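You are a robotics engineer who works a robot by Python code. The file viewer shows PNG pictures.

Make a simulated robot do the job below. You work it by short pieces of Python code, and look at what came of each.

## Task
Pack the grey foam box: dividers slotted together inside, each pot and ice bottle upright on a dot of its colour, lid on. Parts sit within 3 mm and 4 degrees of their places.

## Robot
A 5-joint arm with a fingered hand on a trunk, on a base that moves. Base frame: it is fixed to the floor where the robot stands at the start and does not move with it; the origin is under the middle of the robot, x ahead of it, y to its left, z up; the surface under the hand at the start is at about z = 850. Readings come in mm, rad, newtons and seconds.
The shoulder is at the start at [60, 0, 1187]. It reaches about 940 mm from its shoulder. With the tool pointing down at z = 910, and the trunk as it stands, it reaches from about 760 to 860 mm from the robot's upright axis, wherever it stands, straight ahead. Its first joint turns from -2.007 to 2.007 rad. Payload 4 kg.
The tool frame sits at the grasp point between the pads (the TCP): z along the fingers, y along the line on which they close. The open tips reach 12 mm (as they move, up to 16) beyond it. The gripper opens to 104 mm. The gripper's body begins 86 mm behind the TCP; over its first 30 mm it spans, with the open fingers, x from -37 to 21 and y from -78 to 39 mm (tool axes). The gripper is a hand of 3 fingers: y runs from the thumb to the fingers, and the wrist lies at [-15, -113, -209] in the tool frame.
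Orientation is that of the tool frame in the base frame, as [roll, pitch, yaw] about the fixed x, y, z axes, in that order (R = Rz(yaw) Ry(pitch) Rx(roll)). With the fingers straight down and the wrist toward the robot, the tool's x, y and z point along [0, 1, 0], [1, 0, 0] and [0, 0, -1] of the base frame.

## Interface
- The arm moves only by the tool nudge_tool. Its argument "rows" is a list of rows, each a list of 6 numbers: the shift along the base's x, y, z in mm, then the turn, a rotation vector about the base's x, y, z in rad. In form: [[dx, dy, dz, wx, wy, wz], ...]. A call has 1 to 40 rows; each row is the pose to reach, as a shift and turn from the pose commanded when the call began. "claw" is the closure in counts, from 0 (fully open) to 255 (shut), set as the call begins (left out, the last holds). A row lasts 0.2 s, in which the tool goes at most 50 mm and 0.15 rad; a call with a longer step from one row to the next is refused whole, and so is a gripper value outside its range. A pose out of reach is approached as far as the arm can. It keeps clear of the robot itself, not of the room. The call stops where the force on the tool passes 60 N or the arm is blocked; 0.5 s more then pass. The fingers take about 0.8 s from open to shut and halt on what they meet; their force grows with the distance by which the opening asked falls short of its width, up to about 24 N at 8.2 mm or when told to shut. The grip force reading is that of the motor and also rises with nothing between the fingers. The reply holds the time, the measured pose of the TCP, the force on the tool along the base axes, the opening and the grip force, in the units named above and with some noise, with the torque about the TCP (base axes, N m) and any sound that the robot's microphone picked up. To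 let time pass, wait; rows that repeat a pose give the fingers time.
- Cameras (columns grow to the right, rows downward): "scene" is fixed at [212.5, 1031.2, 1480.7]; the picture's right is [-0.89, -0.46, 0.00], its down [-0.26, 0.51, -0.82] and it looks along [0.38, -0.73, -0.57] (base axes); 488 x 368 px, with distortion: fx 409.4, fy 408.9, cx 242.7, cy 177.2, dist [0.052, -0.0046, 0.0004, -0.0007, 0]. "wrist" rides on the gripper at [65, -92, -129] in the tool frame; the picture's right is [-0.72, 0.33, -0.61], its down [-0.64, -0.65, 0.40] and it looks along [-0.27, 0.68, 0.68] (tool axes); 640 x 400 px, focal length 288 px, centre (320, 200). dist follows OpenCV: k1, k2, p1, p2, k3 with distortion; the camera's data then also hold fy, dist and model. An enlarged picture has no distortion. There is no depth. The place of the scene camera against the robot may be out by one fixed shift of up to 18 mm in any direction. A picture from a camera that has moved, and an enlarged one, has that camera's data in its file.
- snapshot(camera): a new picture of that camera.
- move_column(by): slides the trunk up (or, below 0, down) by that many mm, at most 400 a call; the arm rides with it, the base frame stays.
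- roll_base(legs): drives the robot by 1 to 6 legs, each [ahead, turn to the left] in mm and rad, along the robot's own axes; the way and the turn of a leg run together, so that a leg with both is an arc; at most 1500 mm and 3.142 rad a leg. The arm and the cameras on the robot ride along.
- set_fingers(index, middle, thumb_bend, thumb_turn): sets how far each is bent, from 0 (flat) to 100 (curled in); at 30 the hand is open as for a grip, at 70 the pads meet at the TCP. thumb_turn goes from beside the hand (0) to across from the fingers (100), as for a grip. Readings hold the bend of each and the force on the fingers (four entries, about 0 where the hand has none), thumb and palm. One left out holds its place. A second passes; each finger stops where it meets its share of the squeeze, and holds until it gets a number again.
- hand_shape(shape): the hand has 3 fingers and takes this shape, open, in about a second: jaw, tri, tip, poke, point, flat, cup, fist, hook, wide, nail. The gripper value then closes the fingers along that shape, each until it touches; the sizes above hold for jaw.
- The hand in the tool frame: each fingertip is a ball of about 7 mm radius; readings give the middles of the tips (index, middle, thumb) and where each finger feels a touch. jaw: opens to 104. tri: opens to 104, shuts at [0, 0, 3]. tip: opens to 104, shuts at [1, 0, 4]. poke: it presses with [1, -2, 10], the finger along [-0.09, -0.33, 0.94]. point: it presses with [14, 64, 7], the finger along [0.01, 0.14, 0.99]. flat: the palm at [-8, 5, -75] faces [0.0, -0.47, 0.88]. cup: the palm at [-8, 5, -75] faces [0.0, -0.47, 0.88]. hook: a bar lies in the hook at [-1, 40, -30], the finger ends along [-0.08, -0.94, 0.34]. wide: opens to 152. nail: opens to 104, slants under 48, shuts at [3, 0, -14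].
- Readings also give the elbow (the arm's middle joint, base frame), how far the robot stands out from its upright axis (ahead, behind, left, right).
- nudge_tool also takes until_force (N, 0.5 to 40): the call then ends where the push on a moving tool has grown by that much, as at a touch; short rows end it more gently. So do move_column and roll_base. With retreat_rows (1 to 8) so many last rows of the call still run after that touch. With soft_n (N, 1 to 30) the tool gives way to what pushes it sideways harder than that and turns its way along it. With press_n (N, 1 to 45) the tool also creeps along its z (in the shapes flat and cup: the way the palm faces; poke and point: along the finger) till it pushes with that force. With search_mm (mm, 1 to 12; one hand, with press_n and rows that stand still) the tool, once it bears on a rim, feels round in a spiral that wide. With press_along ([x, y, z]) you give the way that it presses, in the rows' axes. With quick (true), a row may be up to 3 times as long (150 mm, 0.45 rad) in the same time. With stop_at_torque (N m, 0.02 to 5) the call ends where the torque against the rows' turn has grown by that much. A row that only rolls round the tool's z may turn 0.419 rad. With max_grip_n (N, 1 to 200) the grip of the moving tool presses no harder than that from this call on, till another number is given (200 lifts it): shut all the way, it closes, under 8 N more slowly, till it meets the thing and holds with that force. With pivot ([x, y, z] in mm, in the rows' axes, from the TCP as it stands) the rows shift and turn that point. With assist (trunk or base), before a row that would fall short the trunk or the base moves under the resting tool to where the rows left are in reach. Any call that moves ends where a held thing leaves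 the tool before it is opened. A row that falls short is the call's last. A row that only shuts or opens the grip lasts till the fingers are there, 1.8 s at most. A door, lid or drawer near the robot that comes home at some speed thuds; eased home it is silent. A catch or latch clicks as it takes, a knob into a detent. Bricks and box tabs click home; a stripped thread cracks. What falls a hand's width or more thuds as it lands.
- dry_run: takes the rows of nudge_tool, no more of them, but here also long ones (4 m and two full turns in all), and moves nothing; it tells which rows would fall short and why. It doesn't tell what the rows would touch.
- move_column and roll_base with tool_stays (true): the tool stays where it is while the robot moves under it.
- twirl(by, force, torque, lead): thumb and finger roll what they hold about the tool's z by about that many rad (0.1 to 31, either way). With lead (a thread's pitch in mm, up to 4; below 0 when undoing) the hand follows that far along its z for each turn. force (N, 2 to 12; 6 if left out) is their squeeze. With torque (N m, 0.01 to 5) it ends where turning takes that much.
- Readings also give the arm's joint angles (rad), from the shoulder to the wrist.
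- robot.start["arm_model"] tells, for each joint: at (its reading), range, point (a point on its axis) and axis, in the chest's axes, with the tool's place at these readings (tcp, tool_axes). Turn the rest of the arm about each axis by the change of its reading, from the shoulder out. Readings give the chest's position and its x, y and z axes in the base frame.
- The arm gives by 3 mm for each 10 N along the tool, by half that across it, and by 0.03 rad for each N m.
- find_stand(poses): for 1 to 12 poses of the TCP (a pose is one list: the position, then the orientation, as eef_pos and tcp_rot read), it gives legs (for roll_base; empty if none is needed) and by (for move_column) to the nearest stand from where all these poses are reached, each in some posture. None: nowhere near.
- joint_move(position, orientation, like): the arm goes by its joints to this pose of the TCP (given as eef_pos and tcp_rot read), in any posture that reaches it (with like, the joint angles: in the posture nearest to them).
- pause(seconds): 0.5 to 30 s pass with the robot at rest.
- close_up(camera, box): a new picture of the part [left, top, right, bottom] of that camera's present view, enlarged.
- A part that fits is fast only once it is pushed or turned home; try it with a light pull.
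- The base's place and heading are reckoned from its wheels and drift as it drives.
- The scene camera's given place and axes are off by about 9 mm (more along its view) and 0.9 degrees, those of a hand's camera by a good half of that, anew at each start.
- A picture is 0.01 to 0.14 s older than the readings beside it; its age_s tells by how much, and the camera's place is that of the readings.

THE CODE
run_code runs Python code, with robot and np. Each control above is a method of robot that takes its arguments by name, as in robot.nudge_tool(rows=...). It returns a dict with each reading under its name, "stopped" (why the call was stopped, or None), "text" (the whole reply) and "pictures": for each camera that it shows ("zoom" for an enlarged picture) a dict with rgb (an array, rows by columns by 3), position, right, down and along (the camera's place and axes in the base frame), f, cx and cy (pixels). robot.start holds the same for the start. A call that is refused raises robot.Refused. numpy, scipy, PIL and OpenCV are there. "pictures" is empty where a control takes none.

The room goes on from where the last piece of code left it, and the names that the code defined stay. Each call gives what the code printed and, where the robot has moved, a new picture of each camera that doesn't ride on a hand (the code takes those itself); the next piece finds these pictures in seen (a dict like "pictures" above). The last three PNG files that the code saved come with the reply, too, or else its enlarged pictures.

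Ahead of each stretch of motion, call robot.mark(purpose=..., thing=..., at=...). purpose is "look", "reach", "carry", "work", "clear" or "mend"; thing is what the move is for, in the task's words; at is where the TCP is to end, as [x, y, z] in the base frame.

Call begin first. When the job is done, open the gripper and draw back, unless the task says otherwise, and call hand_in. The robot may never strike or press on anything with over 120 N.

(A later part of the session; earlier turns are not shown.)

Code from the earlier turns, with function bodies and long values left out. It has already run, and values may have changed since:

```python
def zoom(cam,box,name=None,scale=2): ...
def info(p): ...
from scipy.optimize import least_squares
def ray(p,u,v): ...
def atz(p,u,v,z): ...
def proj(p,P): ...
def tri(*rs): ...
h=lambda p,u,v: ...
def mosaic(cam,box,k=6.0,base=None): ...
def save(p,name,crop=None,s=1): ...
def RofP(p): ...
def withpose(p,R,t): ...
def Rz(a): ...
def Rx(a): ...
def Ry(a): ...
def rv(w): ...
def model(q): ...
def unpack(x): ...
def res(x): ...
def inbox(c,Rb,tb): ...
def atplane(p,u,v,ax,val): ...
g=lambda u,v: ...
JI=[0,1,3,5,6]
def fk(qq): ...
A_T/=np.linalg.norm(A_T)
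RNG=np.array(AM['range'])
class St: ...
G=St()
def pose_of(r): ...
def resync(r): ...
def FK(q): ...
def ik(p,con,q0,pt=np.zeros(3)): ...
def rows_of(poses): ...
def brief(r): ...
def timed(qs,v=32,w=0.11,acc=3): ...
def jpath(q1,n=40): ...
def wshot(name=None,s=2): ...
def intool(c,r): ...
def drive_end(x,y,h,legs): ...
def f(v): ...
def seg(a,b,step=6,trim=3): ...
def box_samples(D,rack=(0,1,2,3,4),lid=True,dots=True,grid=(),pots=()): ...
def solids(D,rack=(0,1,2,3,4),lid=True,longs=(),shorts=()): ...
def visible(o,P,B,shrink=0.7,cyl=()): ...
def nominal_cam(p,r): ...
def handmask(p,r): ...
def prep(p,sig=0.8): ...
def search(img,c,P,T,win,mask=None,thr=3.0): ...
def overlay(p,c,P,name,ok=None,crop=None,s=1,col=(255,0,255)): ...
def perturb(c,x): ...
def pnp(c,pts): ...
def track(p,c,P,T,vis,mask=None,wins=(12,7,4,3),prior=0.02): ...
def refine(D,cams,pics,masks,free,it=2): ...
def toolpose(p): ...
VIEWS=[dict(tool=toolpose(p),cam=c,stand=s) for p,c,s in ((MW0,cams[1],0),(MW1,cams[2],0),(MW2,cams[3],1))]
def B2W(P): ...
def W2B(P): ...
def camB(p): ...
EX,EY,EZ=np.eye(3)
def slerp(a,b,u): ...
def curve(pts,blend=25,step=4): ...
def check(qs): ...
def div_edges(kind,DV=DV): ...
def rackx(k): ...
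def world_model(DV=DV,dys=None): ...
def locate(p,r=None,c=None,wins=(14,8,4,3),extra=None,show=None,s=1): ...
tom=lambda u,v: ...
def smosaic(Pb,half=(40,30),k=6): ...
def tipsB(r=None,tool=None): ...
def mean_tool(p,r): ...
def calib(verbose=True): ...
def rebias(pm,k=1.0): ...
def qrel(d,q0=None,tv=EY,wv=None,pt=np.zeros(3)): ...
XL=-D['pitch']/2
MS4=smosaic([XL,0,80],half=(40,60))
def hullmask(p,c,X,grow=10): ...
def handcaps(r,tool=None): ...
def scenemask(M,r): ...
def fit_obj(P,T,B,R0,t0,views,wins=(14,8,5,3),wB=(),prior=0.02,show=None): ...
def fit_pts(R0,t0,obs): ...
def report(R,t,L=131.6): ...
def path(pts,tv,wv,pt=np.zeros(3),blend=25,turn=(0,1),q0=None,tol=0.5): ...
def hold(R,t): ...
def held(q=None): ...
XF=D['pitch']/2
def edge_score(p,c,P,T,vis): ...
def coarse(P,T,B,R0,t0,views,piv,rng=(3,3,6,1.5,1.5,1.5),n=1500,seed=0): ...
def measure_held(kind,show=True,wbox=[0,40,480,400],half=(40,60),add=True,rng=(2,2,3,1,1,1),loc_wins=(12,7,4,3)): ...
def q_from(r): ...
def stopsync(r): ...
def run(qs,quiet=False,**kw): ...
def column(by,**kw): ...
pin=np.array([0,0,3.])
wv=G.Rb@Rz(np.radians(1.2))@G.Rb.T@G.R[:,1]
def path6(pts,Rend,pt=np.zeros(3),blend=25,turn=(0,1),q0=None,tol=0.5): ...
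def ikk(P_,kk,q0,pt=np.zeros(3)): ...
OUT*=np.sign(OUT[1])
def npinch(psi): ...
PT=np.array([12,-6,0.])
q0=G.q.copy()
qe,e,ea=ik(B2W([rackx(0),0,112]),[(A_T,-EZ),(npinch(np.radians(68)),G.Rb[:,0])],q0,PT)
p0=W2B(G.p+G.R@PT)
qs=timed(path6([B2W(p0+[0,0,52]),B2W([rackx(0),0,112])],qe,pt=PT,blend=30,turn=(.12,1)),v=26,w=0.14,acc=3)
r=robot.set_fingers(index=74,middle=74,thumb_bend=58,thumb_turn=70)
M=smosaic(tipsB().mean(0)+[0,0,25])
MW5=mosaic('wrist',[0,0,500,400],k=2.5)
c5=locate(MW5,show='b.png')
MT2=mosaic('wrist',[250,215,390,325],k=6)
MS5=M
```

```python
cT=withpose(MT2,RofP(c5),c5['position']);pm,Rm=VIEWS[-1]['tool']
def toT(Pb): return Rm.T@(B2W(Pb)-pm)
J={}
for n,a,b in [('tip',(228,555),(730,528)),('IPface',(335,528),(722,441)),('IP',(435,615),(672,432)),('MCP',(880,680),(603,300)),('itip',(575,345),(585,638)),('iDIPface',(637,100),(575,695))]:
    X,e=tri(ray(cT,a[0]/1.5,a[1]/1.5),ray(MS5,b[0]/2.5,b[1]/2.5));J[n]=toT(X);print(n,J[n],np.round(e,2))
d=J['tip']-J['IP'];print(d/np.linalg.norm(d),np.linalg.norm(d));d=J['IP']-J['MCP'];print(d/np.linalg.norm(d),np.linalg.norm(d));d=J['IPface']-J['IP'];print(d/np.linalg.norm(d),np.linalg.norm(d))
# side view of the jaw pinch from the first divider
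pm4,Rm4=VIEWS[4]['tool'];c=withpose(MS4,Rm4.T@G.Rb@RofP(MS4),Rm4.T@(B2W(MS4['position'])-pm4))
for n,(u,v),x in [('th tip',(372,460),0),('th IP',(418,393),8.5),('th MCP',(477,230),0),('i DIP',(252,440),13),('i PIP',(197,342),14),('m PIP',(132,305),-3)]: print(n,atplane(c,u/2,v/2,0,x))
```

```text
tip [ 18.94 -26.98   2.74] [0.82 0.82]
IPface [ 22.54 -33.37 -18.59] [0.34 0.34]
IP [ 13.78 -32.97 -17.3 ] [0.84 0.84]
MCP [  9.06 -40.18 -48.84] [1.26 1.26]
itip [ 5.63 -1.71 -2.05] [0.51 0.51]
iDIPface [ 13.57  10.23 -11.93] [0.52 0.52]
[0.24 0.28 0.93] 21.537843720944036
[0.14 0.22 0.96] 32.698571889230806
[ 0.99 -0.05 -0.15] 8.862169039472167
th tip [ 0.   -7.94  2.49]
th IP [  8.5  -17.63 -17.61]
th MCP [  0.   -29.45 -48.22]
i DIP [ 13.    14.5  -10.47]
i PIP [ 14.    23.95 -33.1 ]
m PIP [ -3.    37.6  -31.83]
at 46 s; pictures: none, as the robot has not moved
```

```python
r=robot.hand_shape(shape='nail');G.r=r;print(r['fingertips'],r['bend'])
PT=np.array([4,8.4,-6.])
qe,e,ea=ik(B2W([rackx(0),0,92]),[(A_T,-EZ),(OUT,G.Rb[:,0])],G.q,PT);print(qe,e,ea)
qs=timed(path6([B2W([rackx(0),0,92])],qe,pt=PT),v=20,w=0.14,acc=2)
if check(qs): r=run(qs,claw=218)
print(r['fingertips'],r['bend'])
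wshot('a.png');M=smosaic(tipsB().mean(0)+[0,0,15]);overlay(M,M,tipsB(),'b.png',s=2.5)
```

```text
[[0.3, 57.5, 3.6], [-9.0, -5.5, -45.6], [0.5, -57.8, 2.0]] [31.0, 92.0, 33.0, 97.0]
[0.04 1.17 0.   1.43 0.   0.54 0.05] 0.00015059631675530828 0.0004866449718271539
10 rows: every row is in reach
t 49.1 stopped None | pos [642.4, 344.8, 951.5] cmd [644.6 345.5 954. ] | F [0.4, -0.2, -0.1] T [-0.01, 0.03, 0.04] | open 15.6 grip 0.1 [0.0, 0.0, 0.0, 0.0, 0.1, 0.0] | q [0.045, 1.178, 0.0, 1.426, 0.0, 0.539, 0.051] {"joints allow a turn about the tool's z of": [0.0, 0.0]}
[[3.4, 14.1, -14.0], [-9.1, -4.6, -46.7], [3.8, -15.1, -15.0]] [73.0, 93.0, 50.0, 100.0]
at 49 s; pictures: scene, a.png, b.png
```

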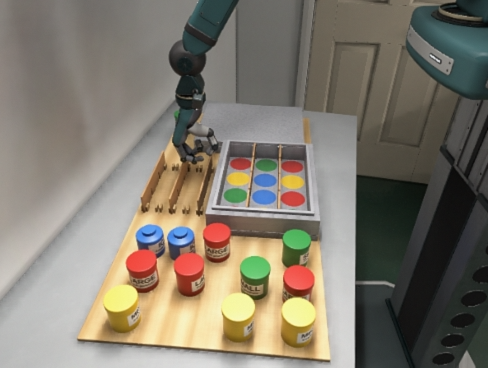

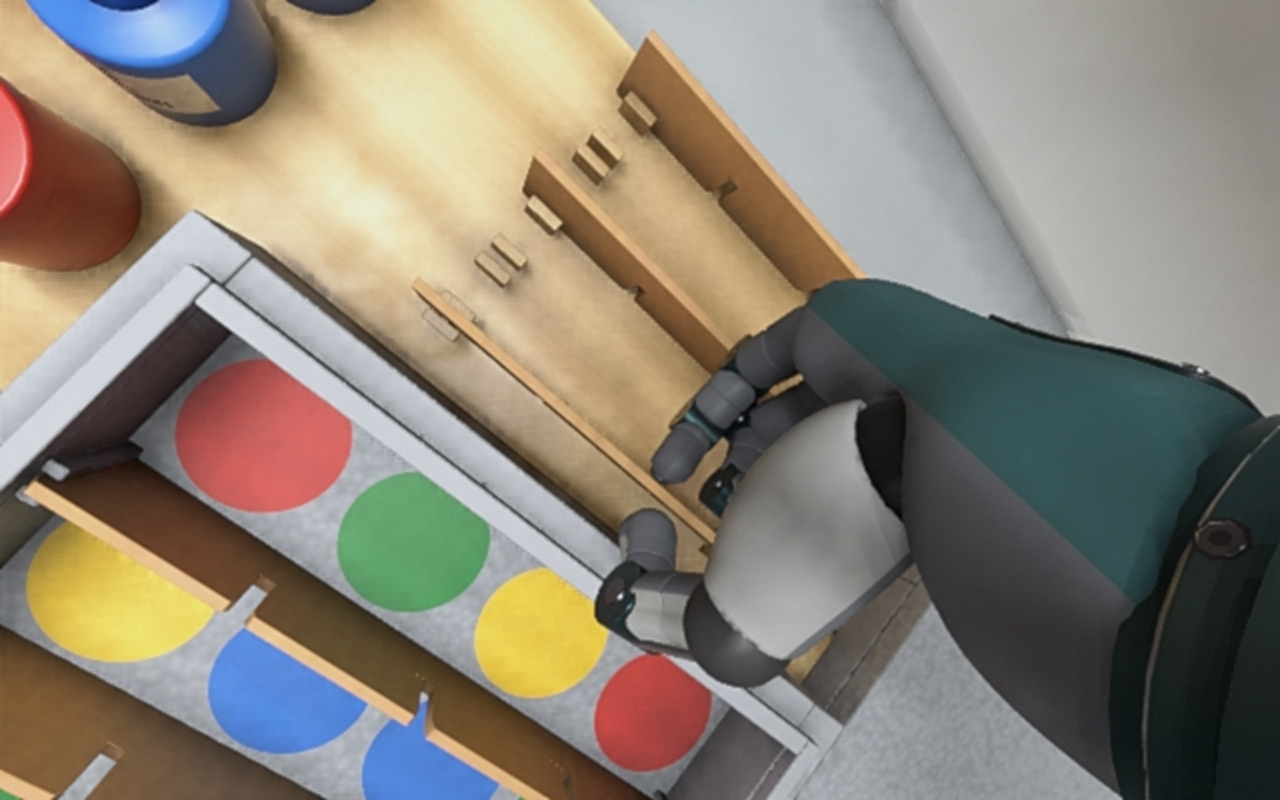

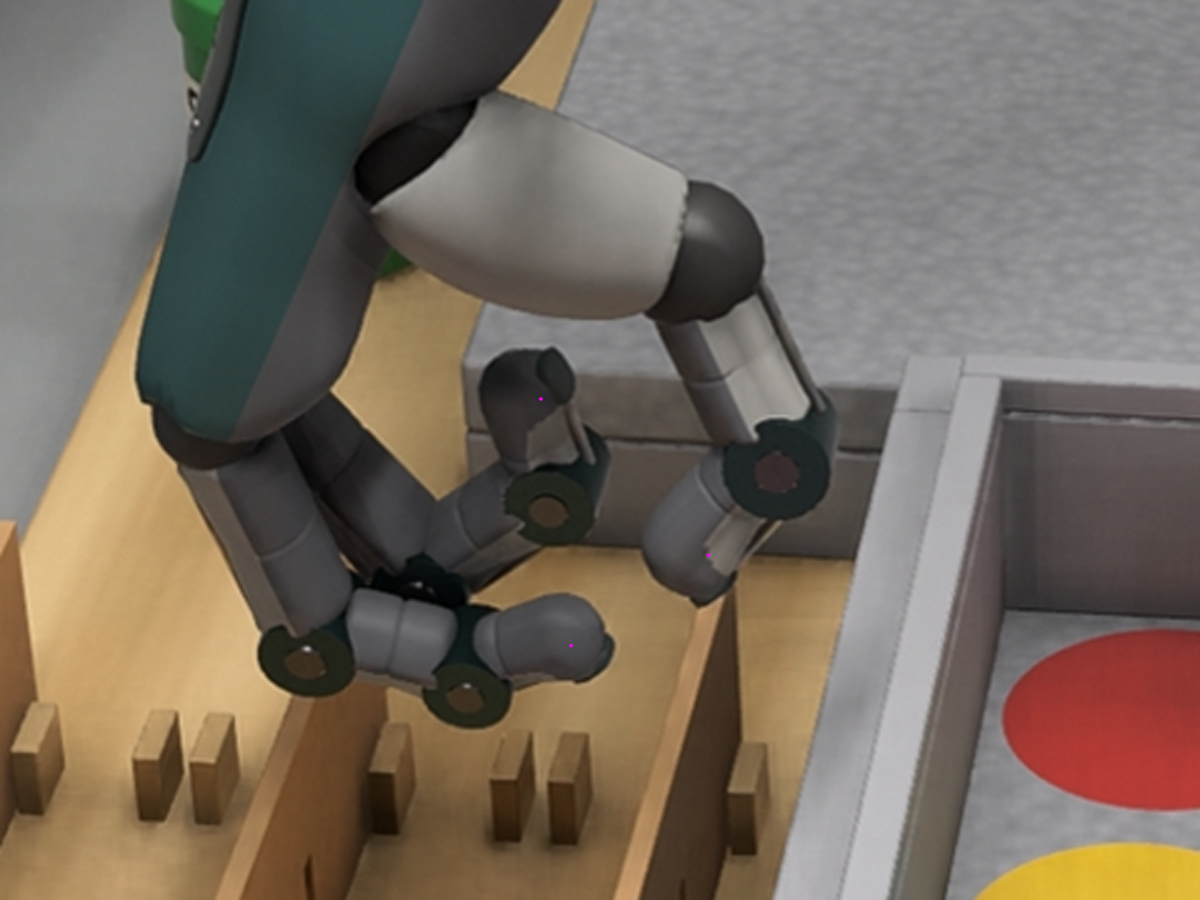

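```python
r=robot.set_fingers(thumb_bend=73,thumb_turn=96);G.r=r
print(r['fingertips'],r['bend'],r['finger forces'],r['opening'])
F=np.array(r['fingertips']);d=F[0]-F[2];print('index-thumb: along plate',d@A_T,'normal',d@OUT,'x',d[0])
wshot('a.png');M=smosaic(tipsB().mean(0)+[0,0,15]);overlay(M,M,tipsB(),'b.png',s=2.5)
```

```text
[[2.6, 14.8, -13.4], [-9.1, -4.6, -46.7], [9.3, 2.7, -5.1]] [73.0, 93.0, 72.0, 100.0] [0.0, 0.0, 0.1, 0.0, 0.0, 0.0] 1.7
index-thumb: along plate 0.6241473657005293 normal 14.6597376314638 x -6.700000000000001
at 50 s; pictures: scene, a.png, b.png
```

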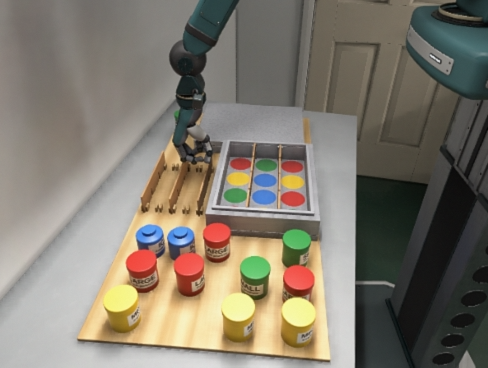

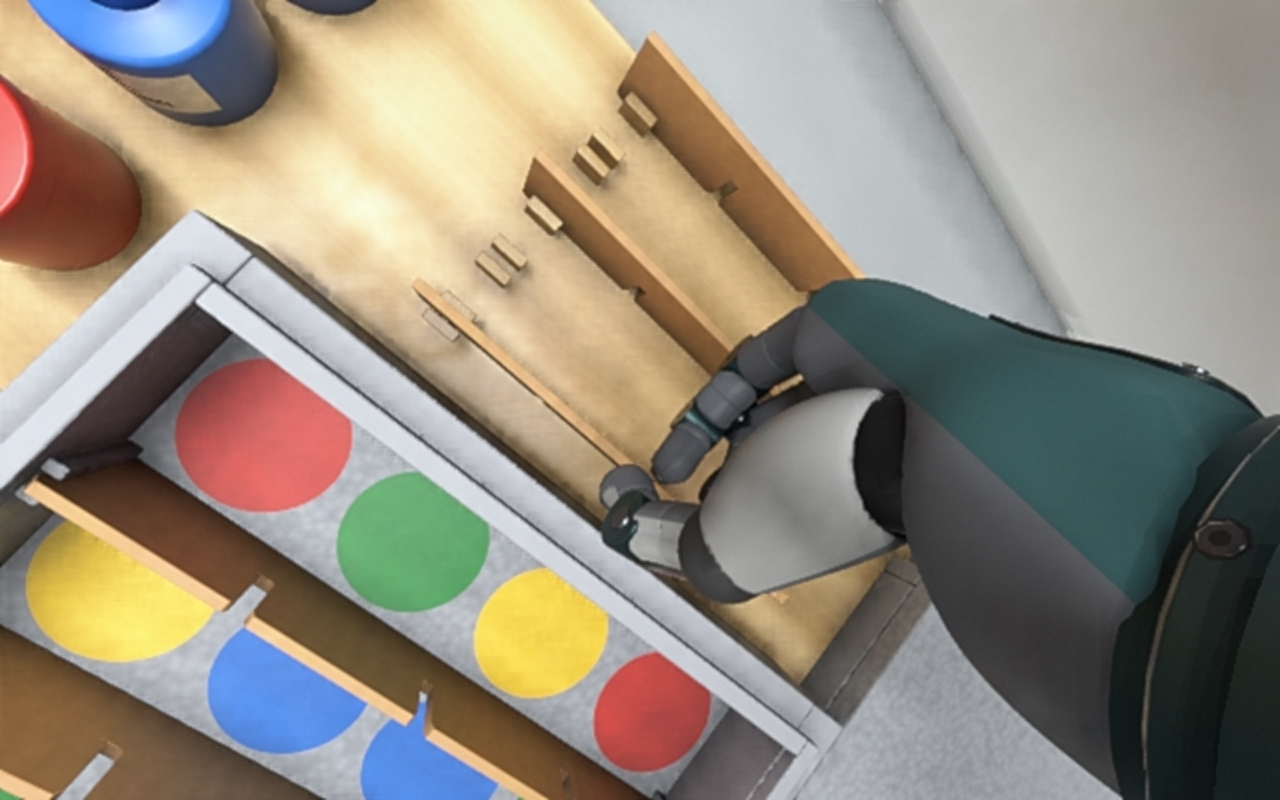

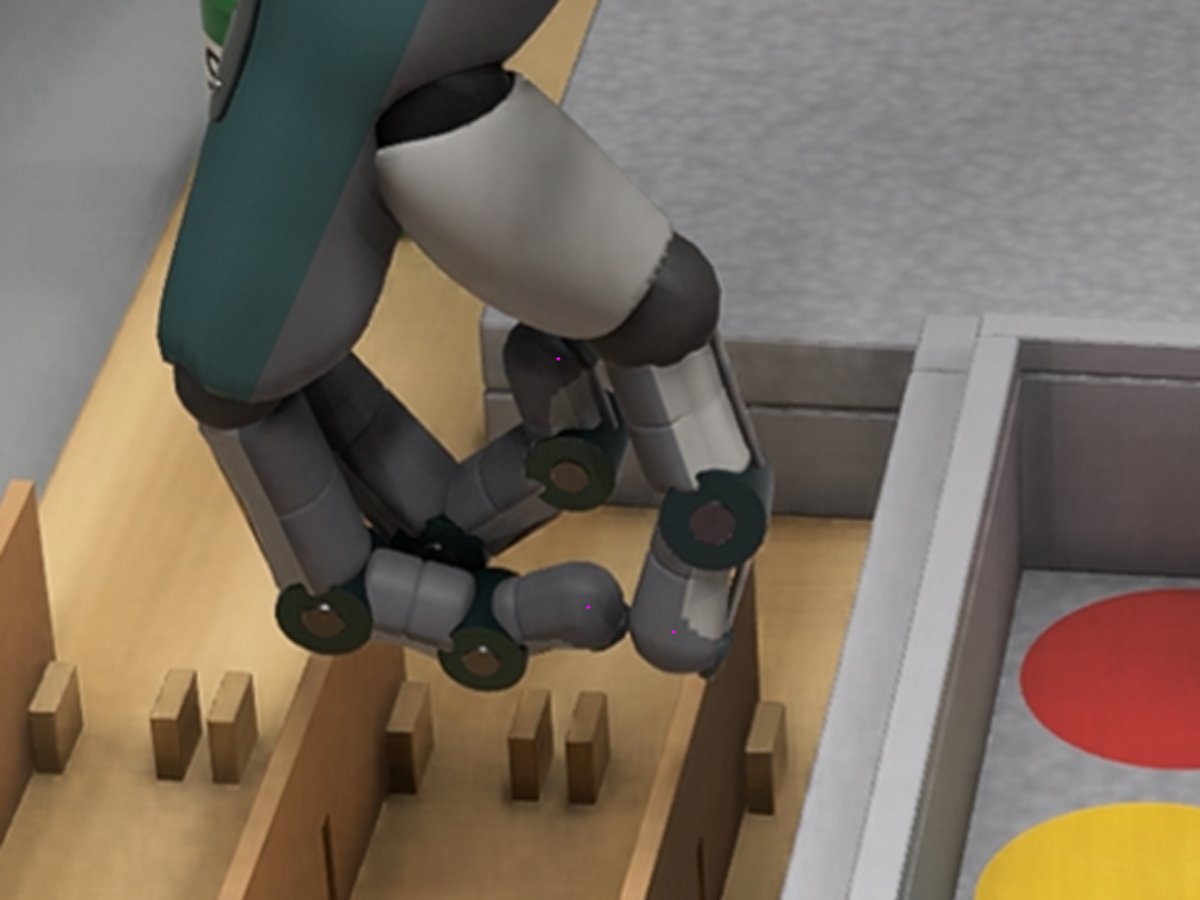

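```python
rebias(G.p+[-0.8,-0.8,-2.0])
r=robot.set_fingers(thumb_bend=70.5,thumb_turn=100);G.r=r
F=np.array(r['fingertips']);d=F[0]-F[2];print(F,'along',d@A_T,'normal',d@OUT,'x',d[0])
IDX=np.array([3.0,14.4,-13.7]);PSI=np.radians(10);NP=npinch(PSI)
PT=IDX-9.0*NP     # the divider's middle plane at the pinch
def above(k,z,gap=1.0): return B2W([rackx(k)+gap,0,z])
qe,e,ea=ik(above(4,152),[(A_T,-EZ),(NP,G.Rb[:,0])],G.q,PT);print(qe,e,ea)
robot.mark(purpose='reach',thing='first short divider',at=list(map(float,above(4,39))))
qs=timed(path6([above(4,152)],qe,pt=PT),v=26,acc=3)
if check(qs):
    r=run(qs);r=column(-88)
def look_rack(k,name='a.png',wbox=[0,0,520,400]):
    Mw=mosaic('wrist',wbox,k=2.5);c=locate(Mw,show=name);VIEWS.append(dict(tool=mean_tool(Mw,G.r),cam=c,stand=G.stand))
    Rt=RofP(c)@G.HR.T;pt_=c['position']-Rt@G.Ht/G.sc
    Ms=smosaic([rackx(k),0,45],half=(40,45));P,T,B=div_edges('S')
    R,t=fit_obj(P[P[:,2]>13],T[P[:,2]>13],B,np.eye(3),np.array([rackx(k),-.5,0]),[(Mw,c,handmask(Mw,G.r)),(Ms,Ms,scenemask(Ms,G.r))],wins=(6,4,2),prior=0.5,show=[('c.png',1),('b.png',2)])
    report(R,t,97.8);print('pinch point by camera',pt_+Rt@PT,'by command',W2B(G.p+G.R@PT),'normal',Rt@NP)
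    G.Mw,G.Ms,G.c=Mw,Ms,c
    return R,t,pt_+Rt@PT
R_,t_,pp=look_rack(4)
```

```text
[[  2.6  14.8 -13.4]
 [ -9.1  -4.6 -46.7]
 [  0.3  -4.2   0.5]] along 0.2905773959365256 normal 23.539879257055574 x 2.3000000000000003
[ 0.05  1.46  0.    0.59  0.    1.09 -0.13] 3.787666524018549e-05 0.00015671528042901582
8 rows: every row is in reach
t 53.4 stopped None | pos [766.1, 393.7, 1011.7] cmd [ 765.1  391.7 1011.7] | F [0.5, -0.7, -0.1] T [0.01, 0.0, -0.02] | open 9.6 grip 0.0 [0.1, 0.0, 0.0, 0.0, 0.1, 0.0] | q [0.051, 1.463, 0.0, 0.585, 0.0, 1.096, -0.127] {"joints allow a turn about the tool's z of": [0.0, 0.0]}
t 55.0 stopped None | pos [765.4, 392.3, 924.6] cmd [765.1 391.7 923.7] | F [0.0, 0.1, -0.3] T [0.0, -0.04, -0.03] | open 9.6 grip 0.0 [0.0, 0.0, 0.0, 0.0, 0.0, 0.0] | q [0.051, 1.466, 0.0, 0.583, 0.0, 1.094, -0.126] {}
locate (234, 0.11) [253.81  64.79 234.06]
fit [46, 71] 0.16
tilts deg (about X,Y,Z) [-0.17 -0.4  -0.13] bottom ends [273.41  97.68   0.19] [272.97 -97.92   0.76] top mid [272.87   0.02  47.17]
pinch point by camera [273.23   0.82  65.5 ] by command [274.     0.    64.47] normal [ 1.  0. -0.]
at 55 s; pictures: scene, a.png, c.png, b.png
```

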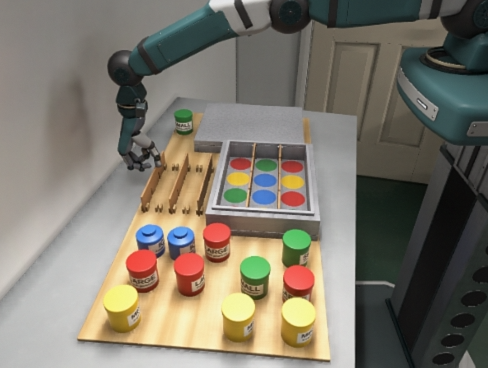

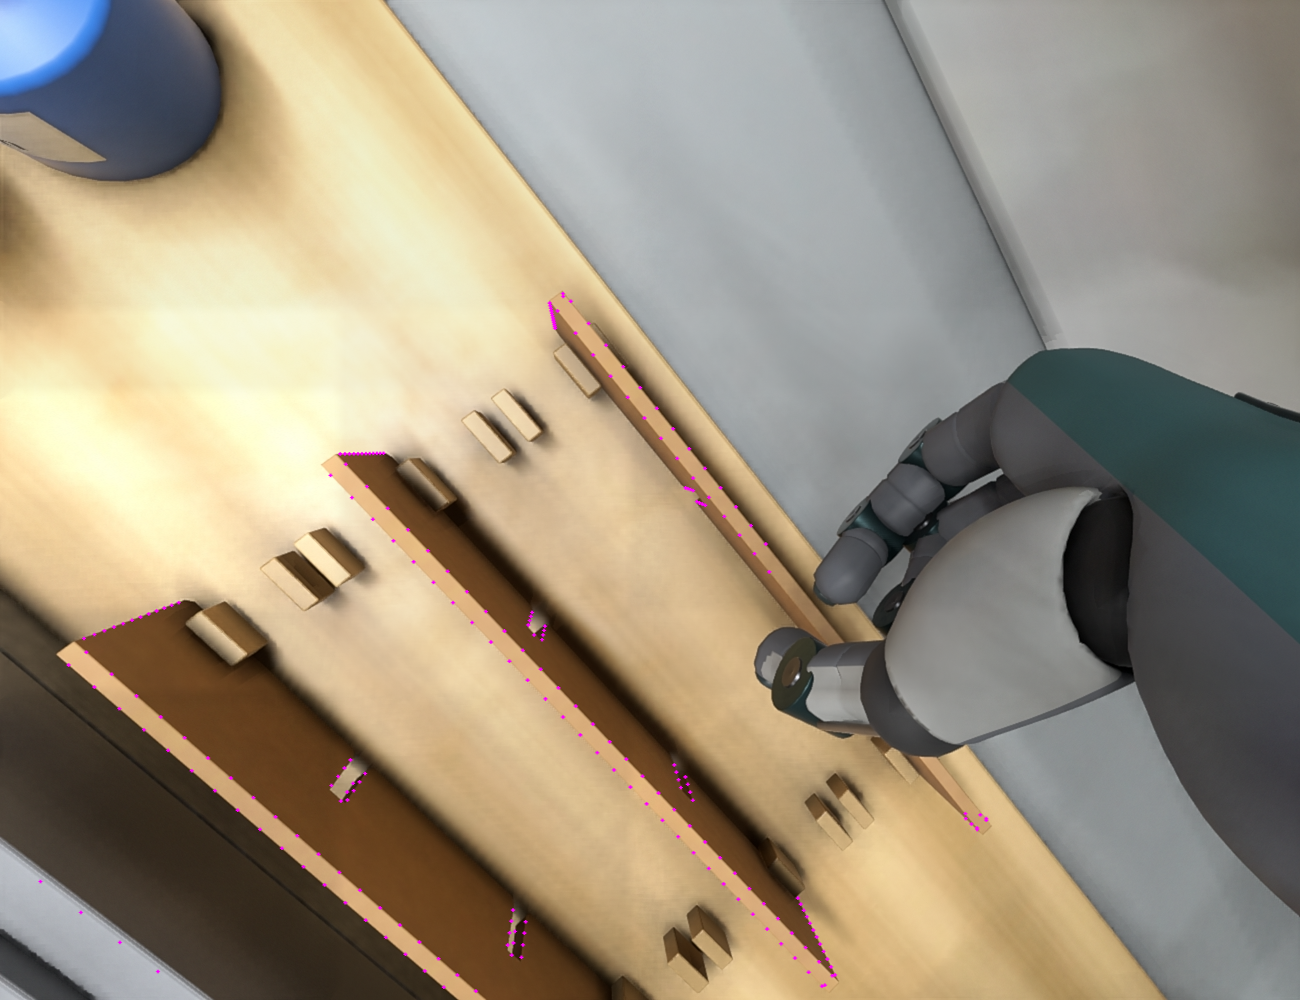

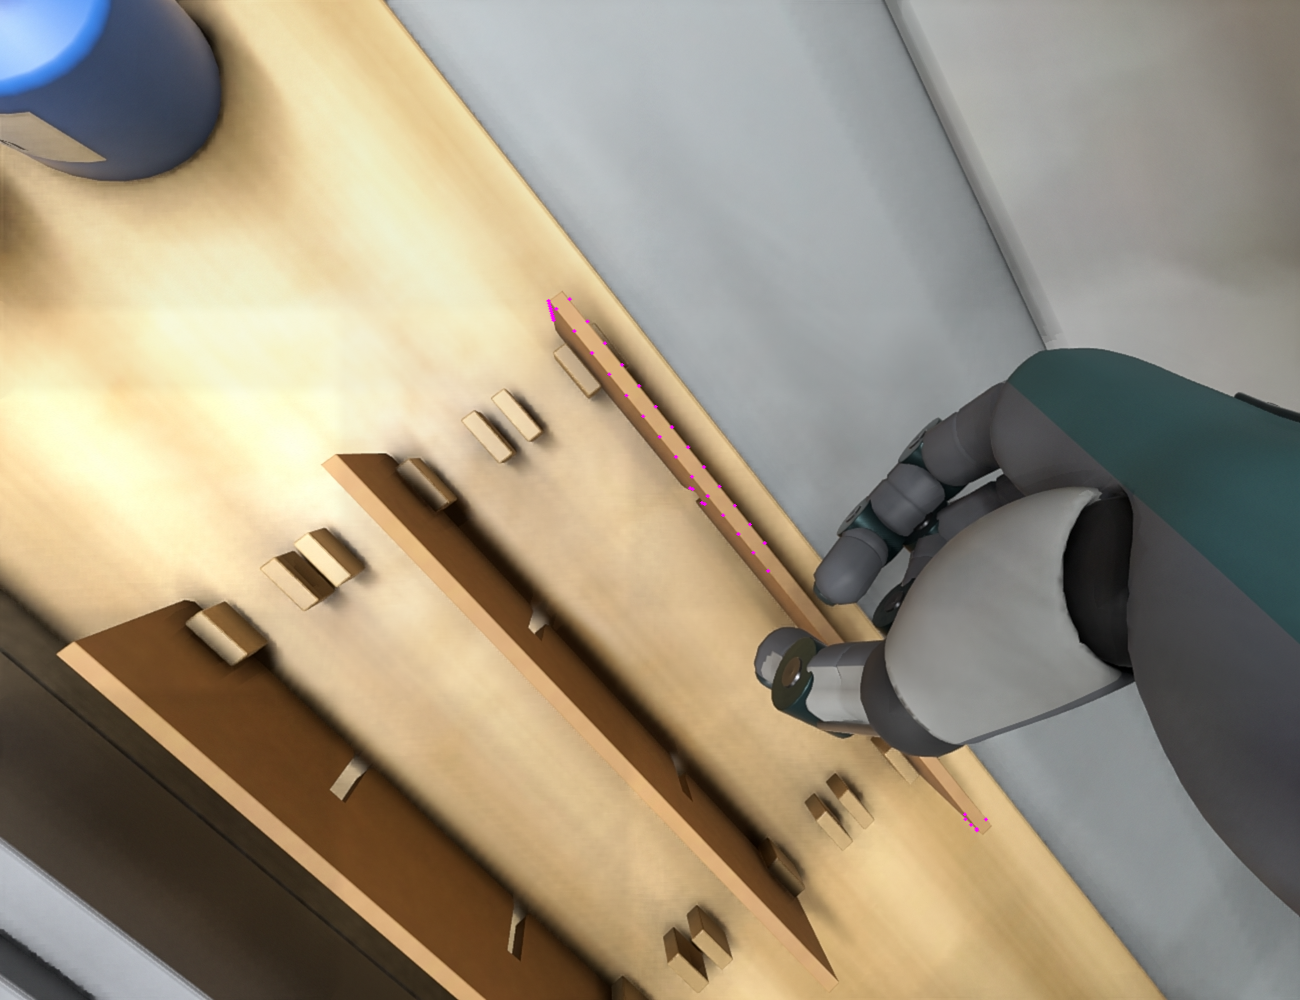

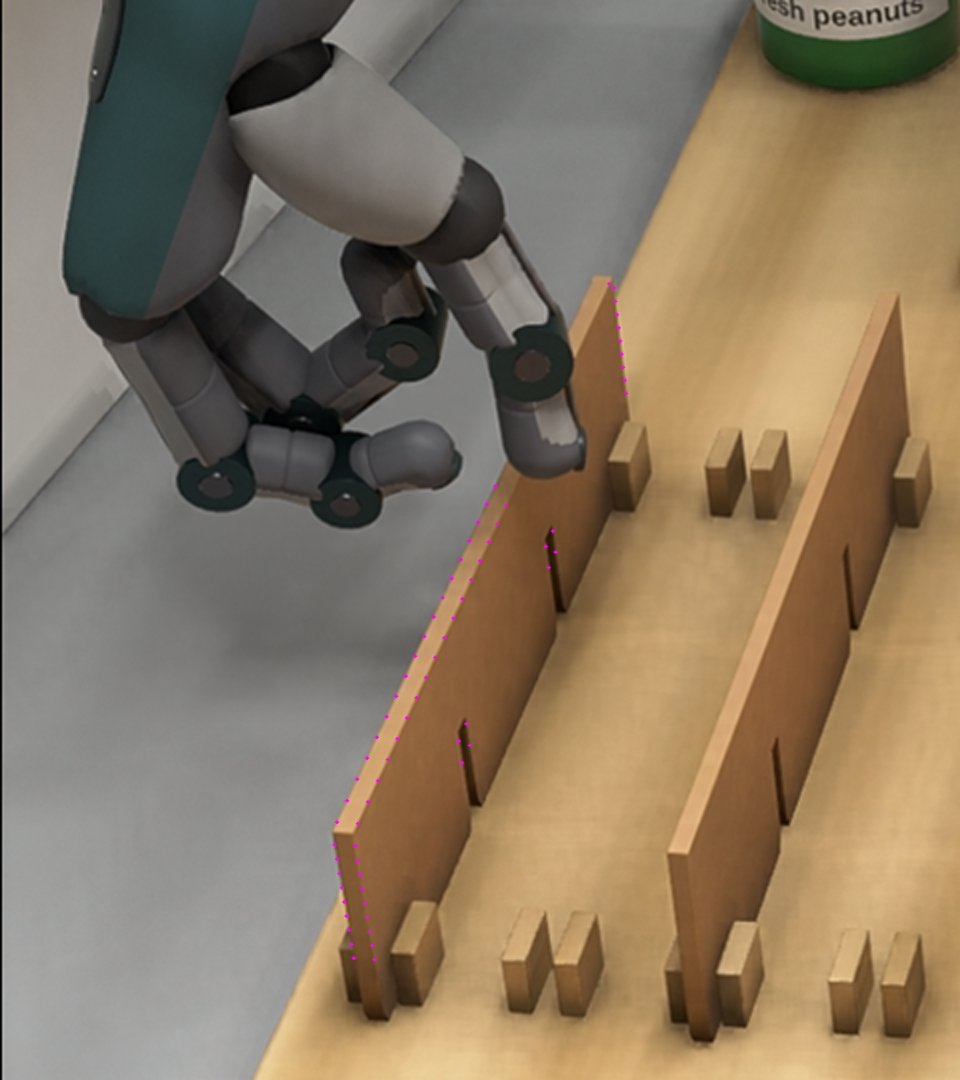

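```python
d=np.array([273.0+1.1,0,39.6])-pp;print(d)
qs=timed(path6([G.p+G.R@PT+G.Rb@[d[0],d[1],-8],G.p+G.R@PT+G.Rb@d],G.q,pt=PT,blend=5),v=10,acc=2)
r=run(qs);print(r.get('touch'))
if max(r['finger forces'])<1.5:
    r=robot.set_fingers(thumb_bend=73.3);G.r=r;brief(r)
    F=np.array(r['fingertips']);d=F[0]-F[2];print(F,r['bend'],'along',d@A_T,'normal',d@OUT,'x',d[0])
wshot('a.png');M=smosaic(tipsB().mean(0)+[0,0,-5]);overlay(M,M,tipsB(),'b.png',s=2.5)
```

```text
[  0.87  -0.82 -25.9 ]
trunk moved [139.2, 87.0, 1292.6] [ 138.41   86.7  1288.14]
t 56.2 stopped None | pos [765.5, 391.0, 898.8] cmd [766.2 391.3 897.8] | F [-0.4, 0.3, 0.7] T [-0.01, -0.03, 0.0] | open 9.6 grip 0.1 [0.0, 0.1, 0.0, 0.1, 0.0, 0.0] | q [0.051, 1.56, 0.0, 0.469, 0.0, 1.114, -0.127] {"joints allow a turn about the tool's z of": [0.0, 0.0]}
None
t 57.0 stopped None | pos [765.7, 391.0, 899.0] cmd [766.2 391.3 897.8] | F [0.3, 0.4, 0.3] T [0.0, 0.02, 0.01] | open 5.5 grip 0.3 [0.3, 0.0, 0.0, 0.0, 0.2, 0.0] | q [0.051, 1.559, 0.0, 0.471, 0.0, 1.112, -0.127] {'mean force': [0.03, 0.16, 0.01]}
[[  2.6  14.8 -13.4]
 [ -9.1  -4.6 -46.7]
 [  1.1   0.    0.1]] [73.0, 93.0, 77.0, 100.0] along -1.911174415881263 normal 19.940803791953254 x 1.5
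at 57 s; pictures: scene, a.png, b.png
```

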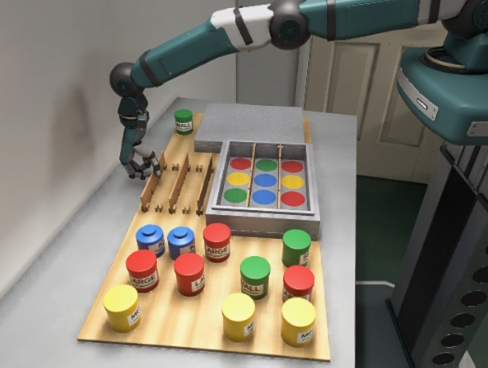

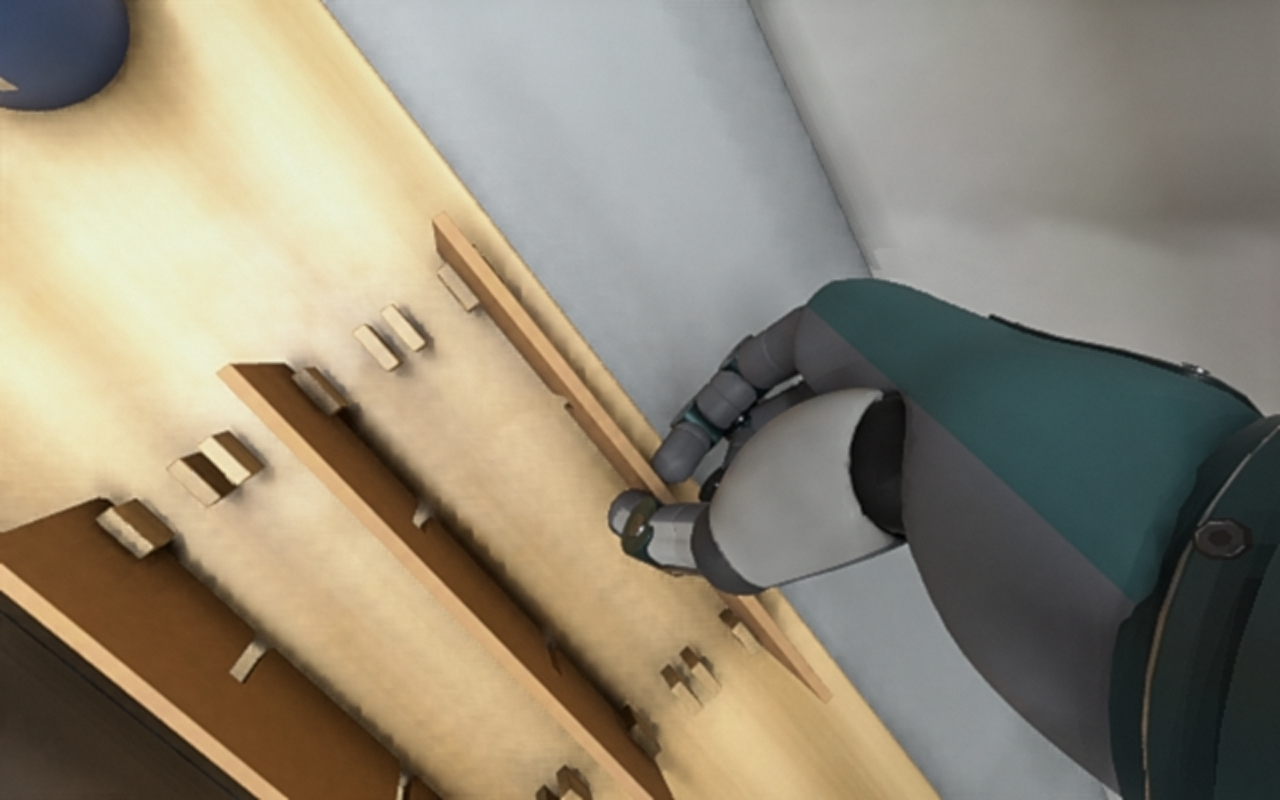

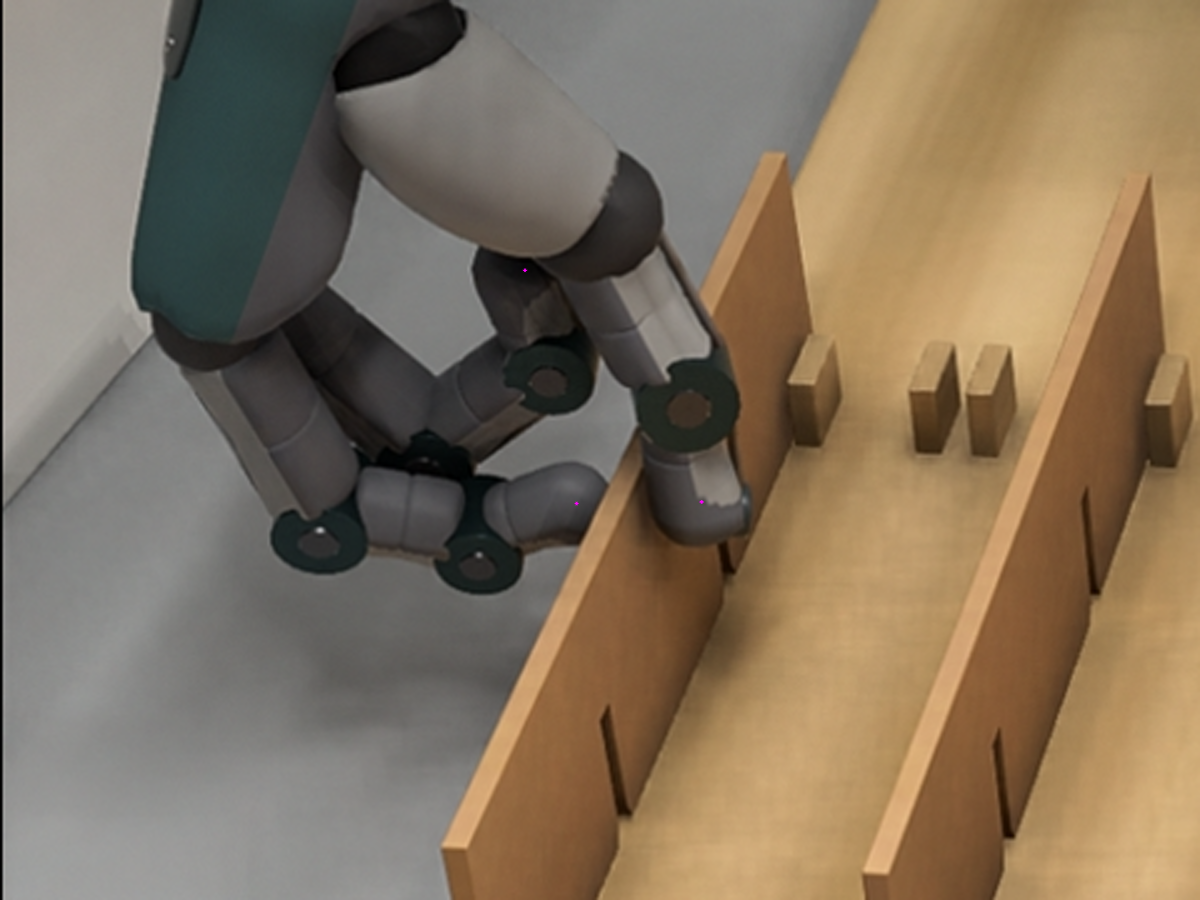

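```python
def fingers(**kw):
    r=robot.set_fingers(**kw);G.r=r;G.log.append(r);brief(r)
    F=np.array(r['fingertips']);d=F[0]-F[2];print(r['fingertips'],r['bend'],'along %.1f normal %.1f x %.1f'%(d@A_T,d@OUT,d[0]));return r
r=fingers(thumb_bend=76)
wshot('a.png');M=smosaic(tipsB().mean(0)+[0,0,-5]);overlay(M,M,tipsB(),'b.png',s=2.5)
```

```text
t 58.3 stopped None | pos [766.0, 392.2, 898.1] cmd [766.2 391.3 897.8] | F [0.3, 0.1, 0.5] T [0.0, -0.02, 0.02] | open 4.2 grip 1.5 [1.6, 0.0, 0.0, 0.0, 1.5, 0.0] | q [0.051, 1.562, 0.0, 0.466, 0.0, 1.114, -0.127] {'mean force': [0.09, -0.19, 0.32], 'touch': [[5.5, 11.0, -5.6], None, [1.0, 4.1, -7.0]]}
[[2.7, 16.6, -13.2], [-9.1, -4.6, -46.7], [1.6, 1.1, -1.4]] [73.0, 93.0, 77.0, 100.0] along -0.1 normal 19.5 x 1.1
at 58 s; pictures: scene, a.png, b.png
```

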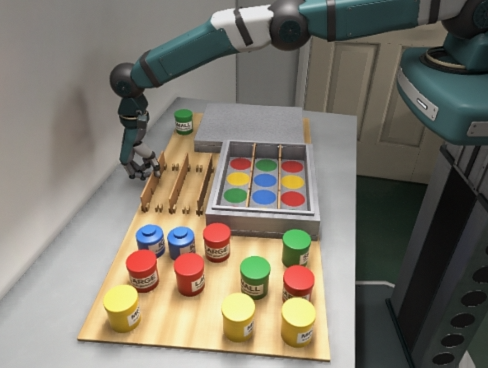

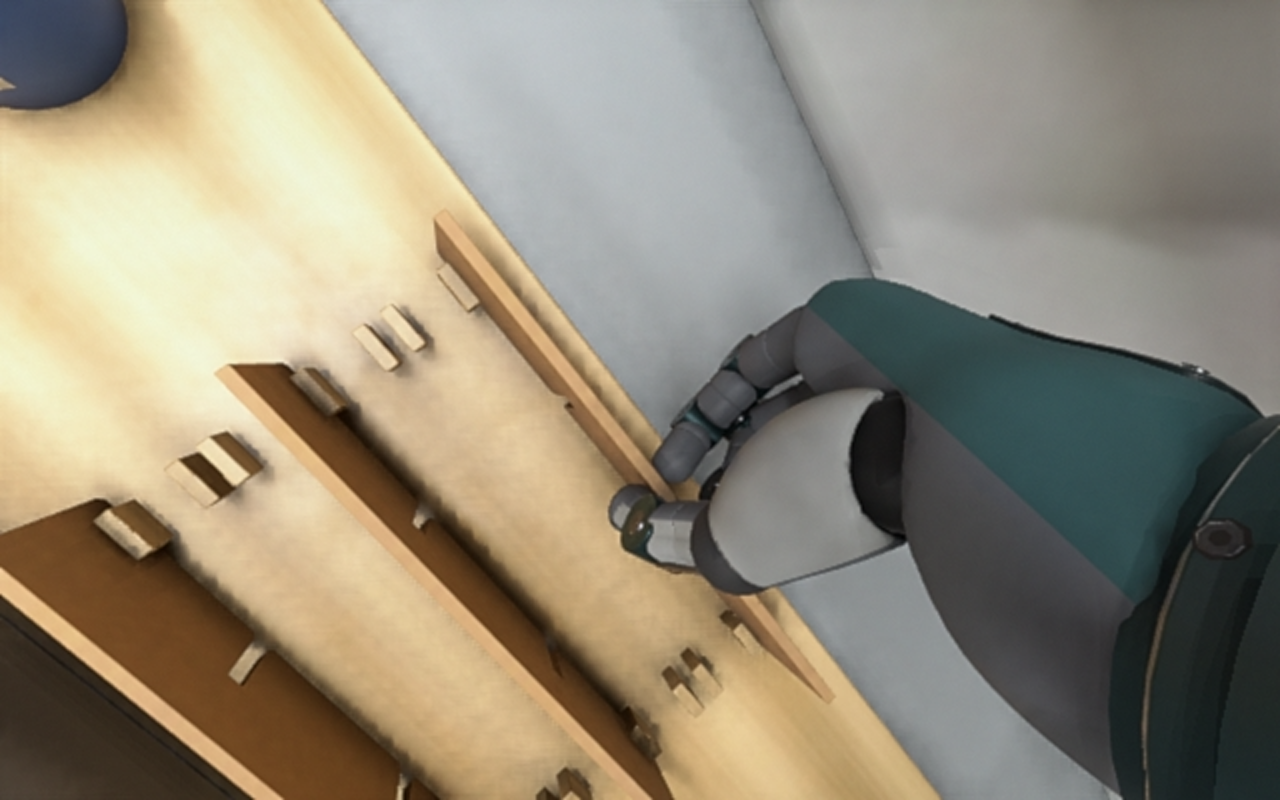

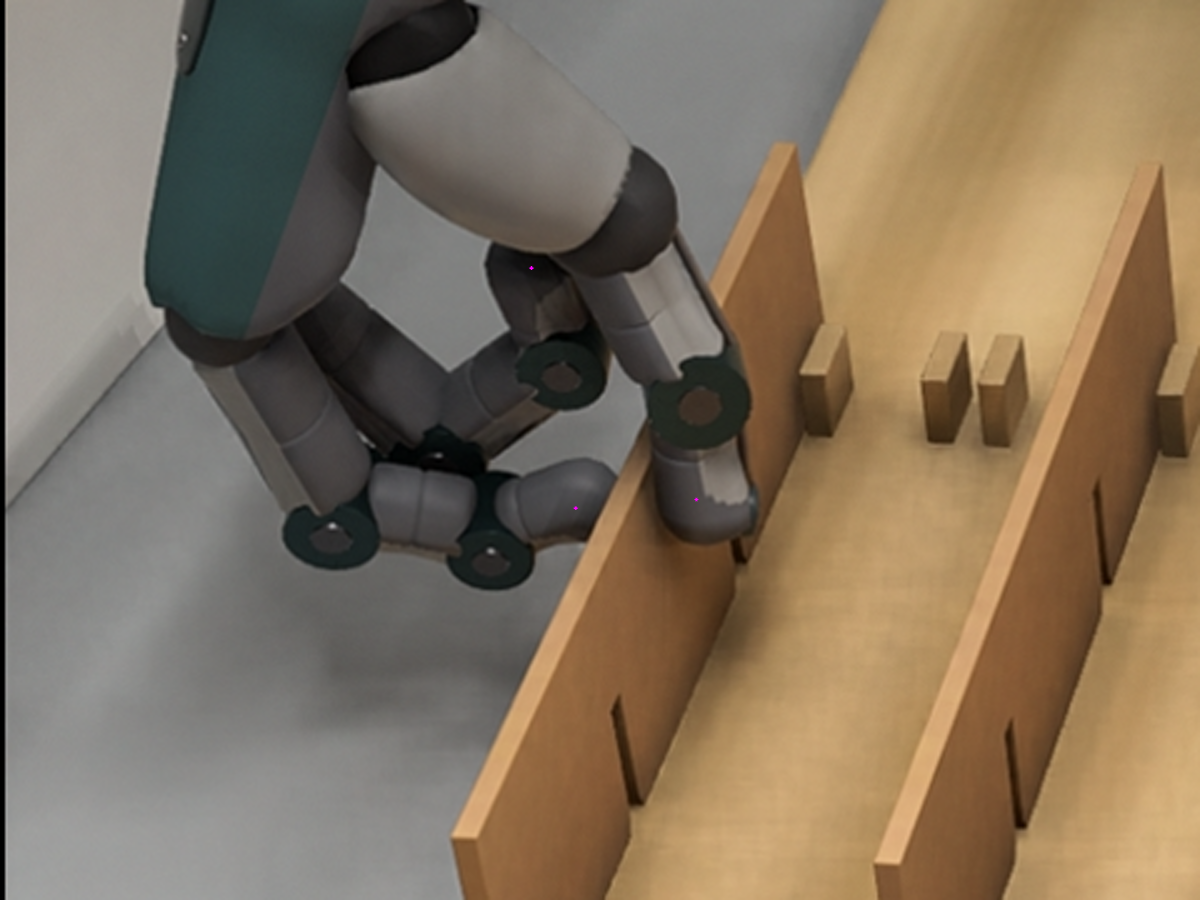

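```python
r=fingers(thumb_bend=88)
wshot('a.png');M=smosaic(tipsB().mean(0)+[0,0,-5]);overlay(M,M,tipsB(),'b.png',s=2.5)
```

```text
t 59.2 stopped None | pos [765.8, 391.1, 899.9] cmd [766.2 391.3 897.8] | F [-1.4, -1.0, 2.8] T [0.05, -0.04, -0.01] | open 2.7 grip 8.1 [7.1, 0.1, 0.1, 0.0, 9.0, 0.0] | q [0.051, 1.56, 0.0, 0.469, 0.0, 1.112, -0.126] {'mean force': [-0.65, -0.23, 1.93], 'touch': [[6.1, 14.1, -5.6], None, [1.7, 8.6, -3.8]]}
[[2.3, 17.8, -12.7], [-9.1, -4.6, -46.7], [3.2, 5.0, -1.1]] [72.0, 93.0, 82.0, 100.0] along -1.6 normal 17.2 x -0.9
at 59 s; pictures: scene, a.png, b.png
```

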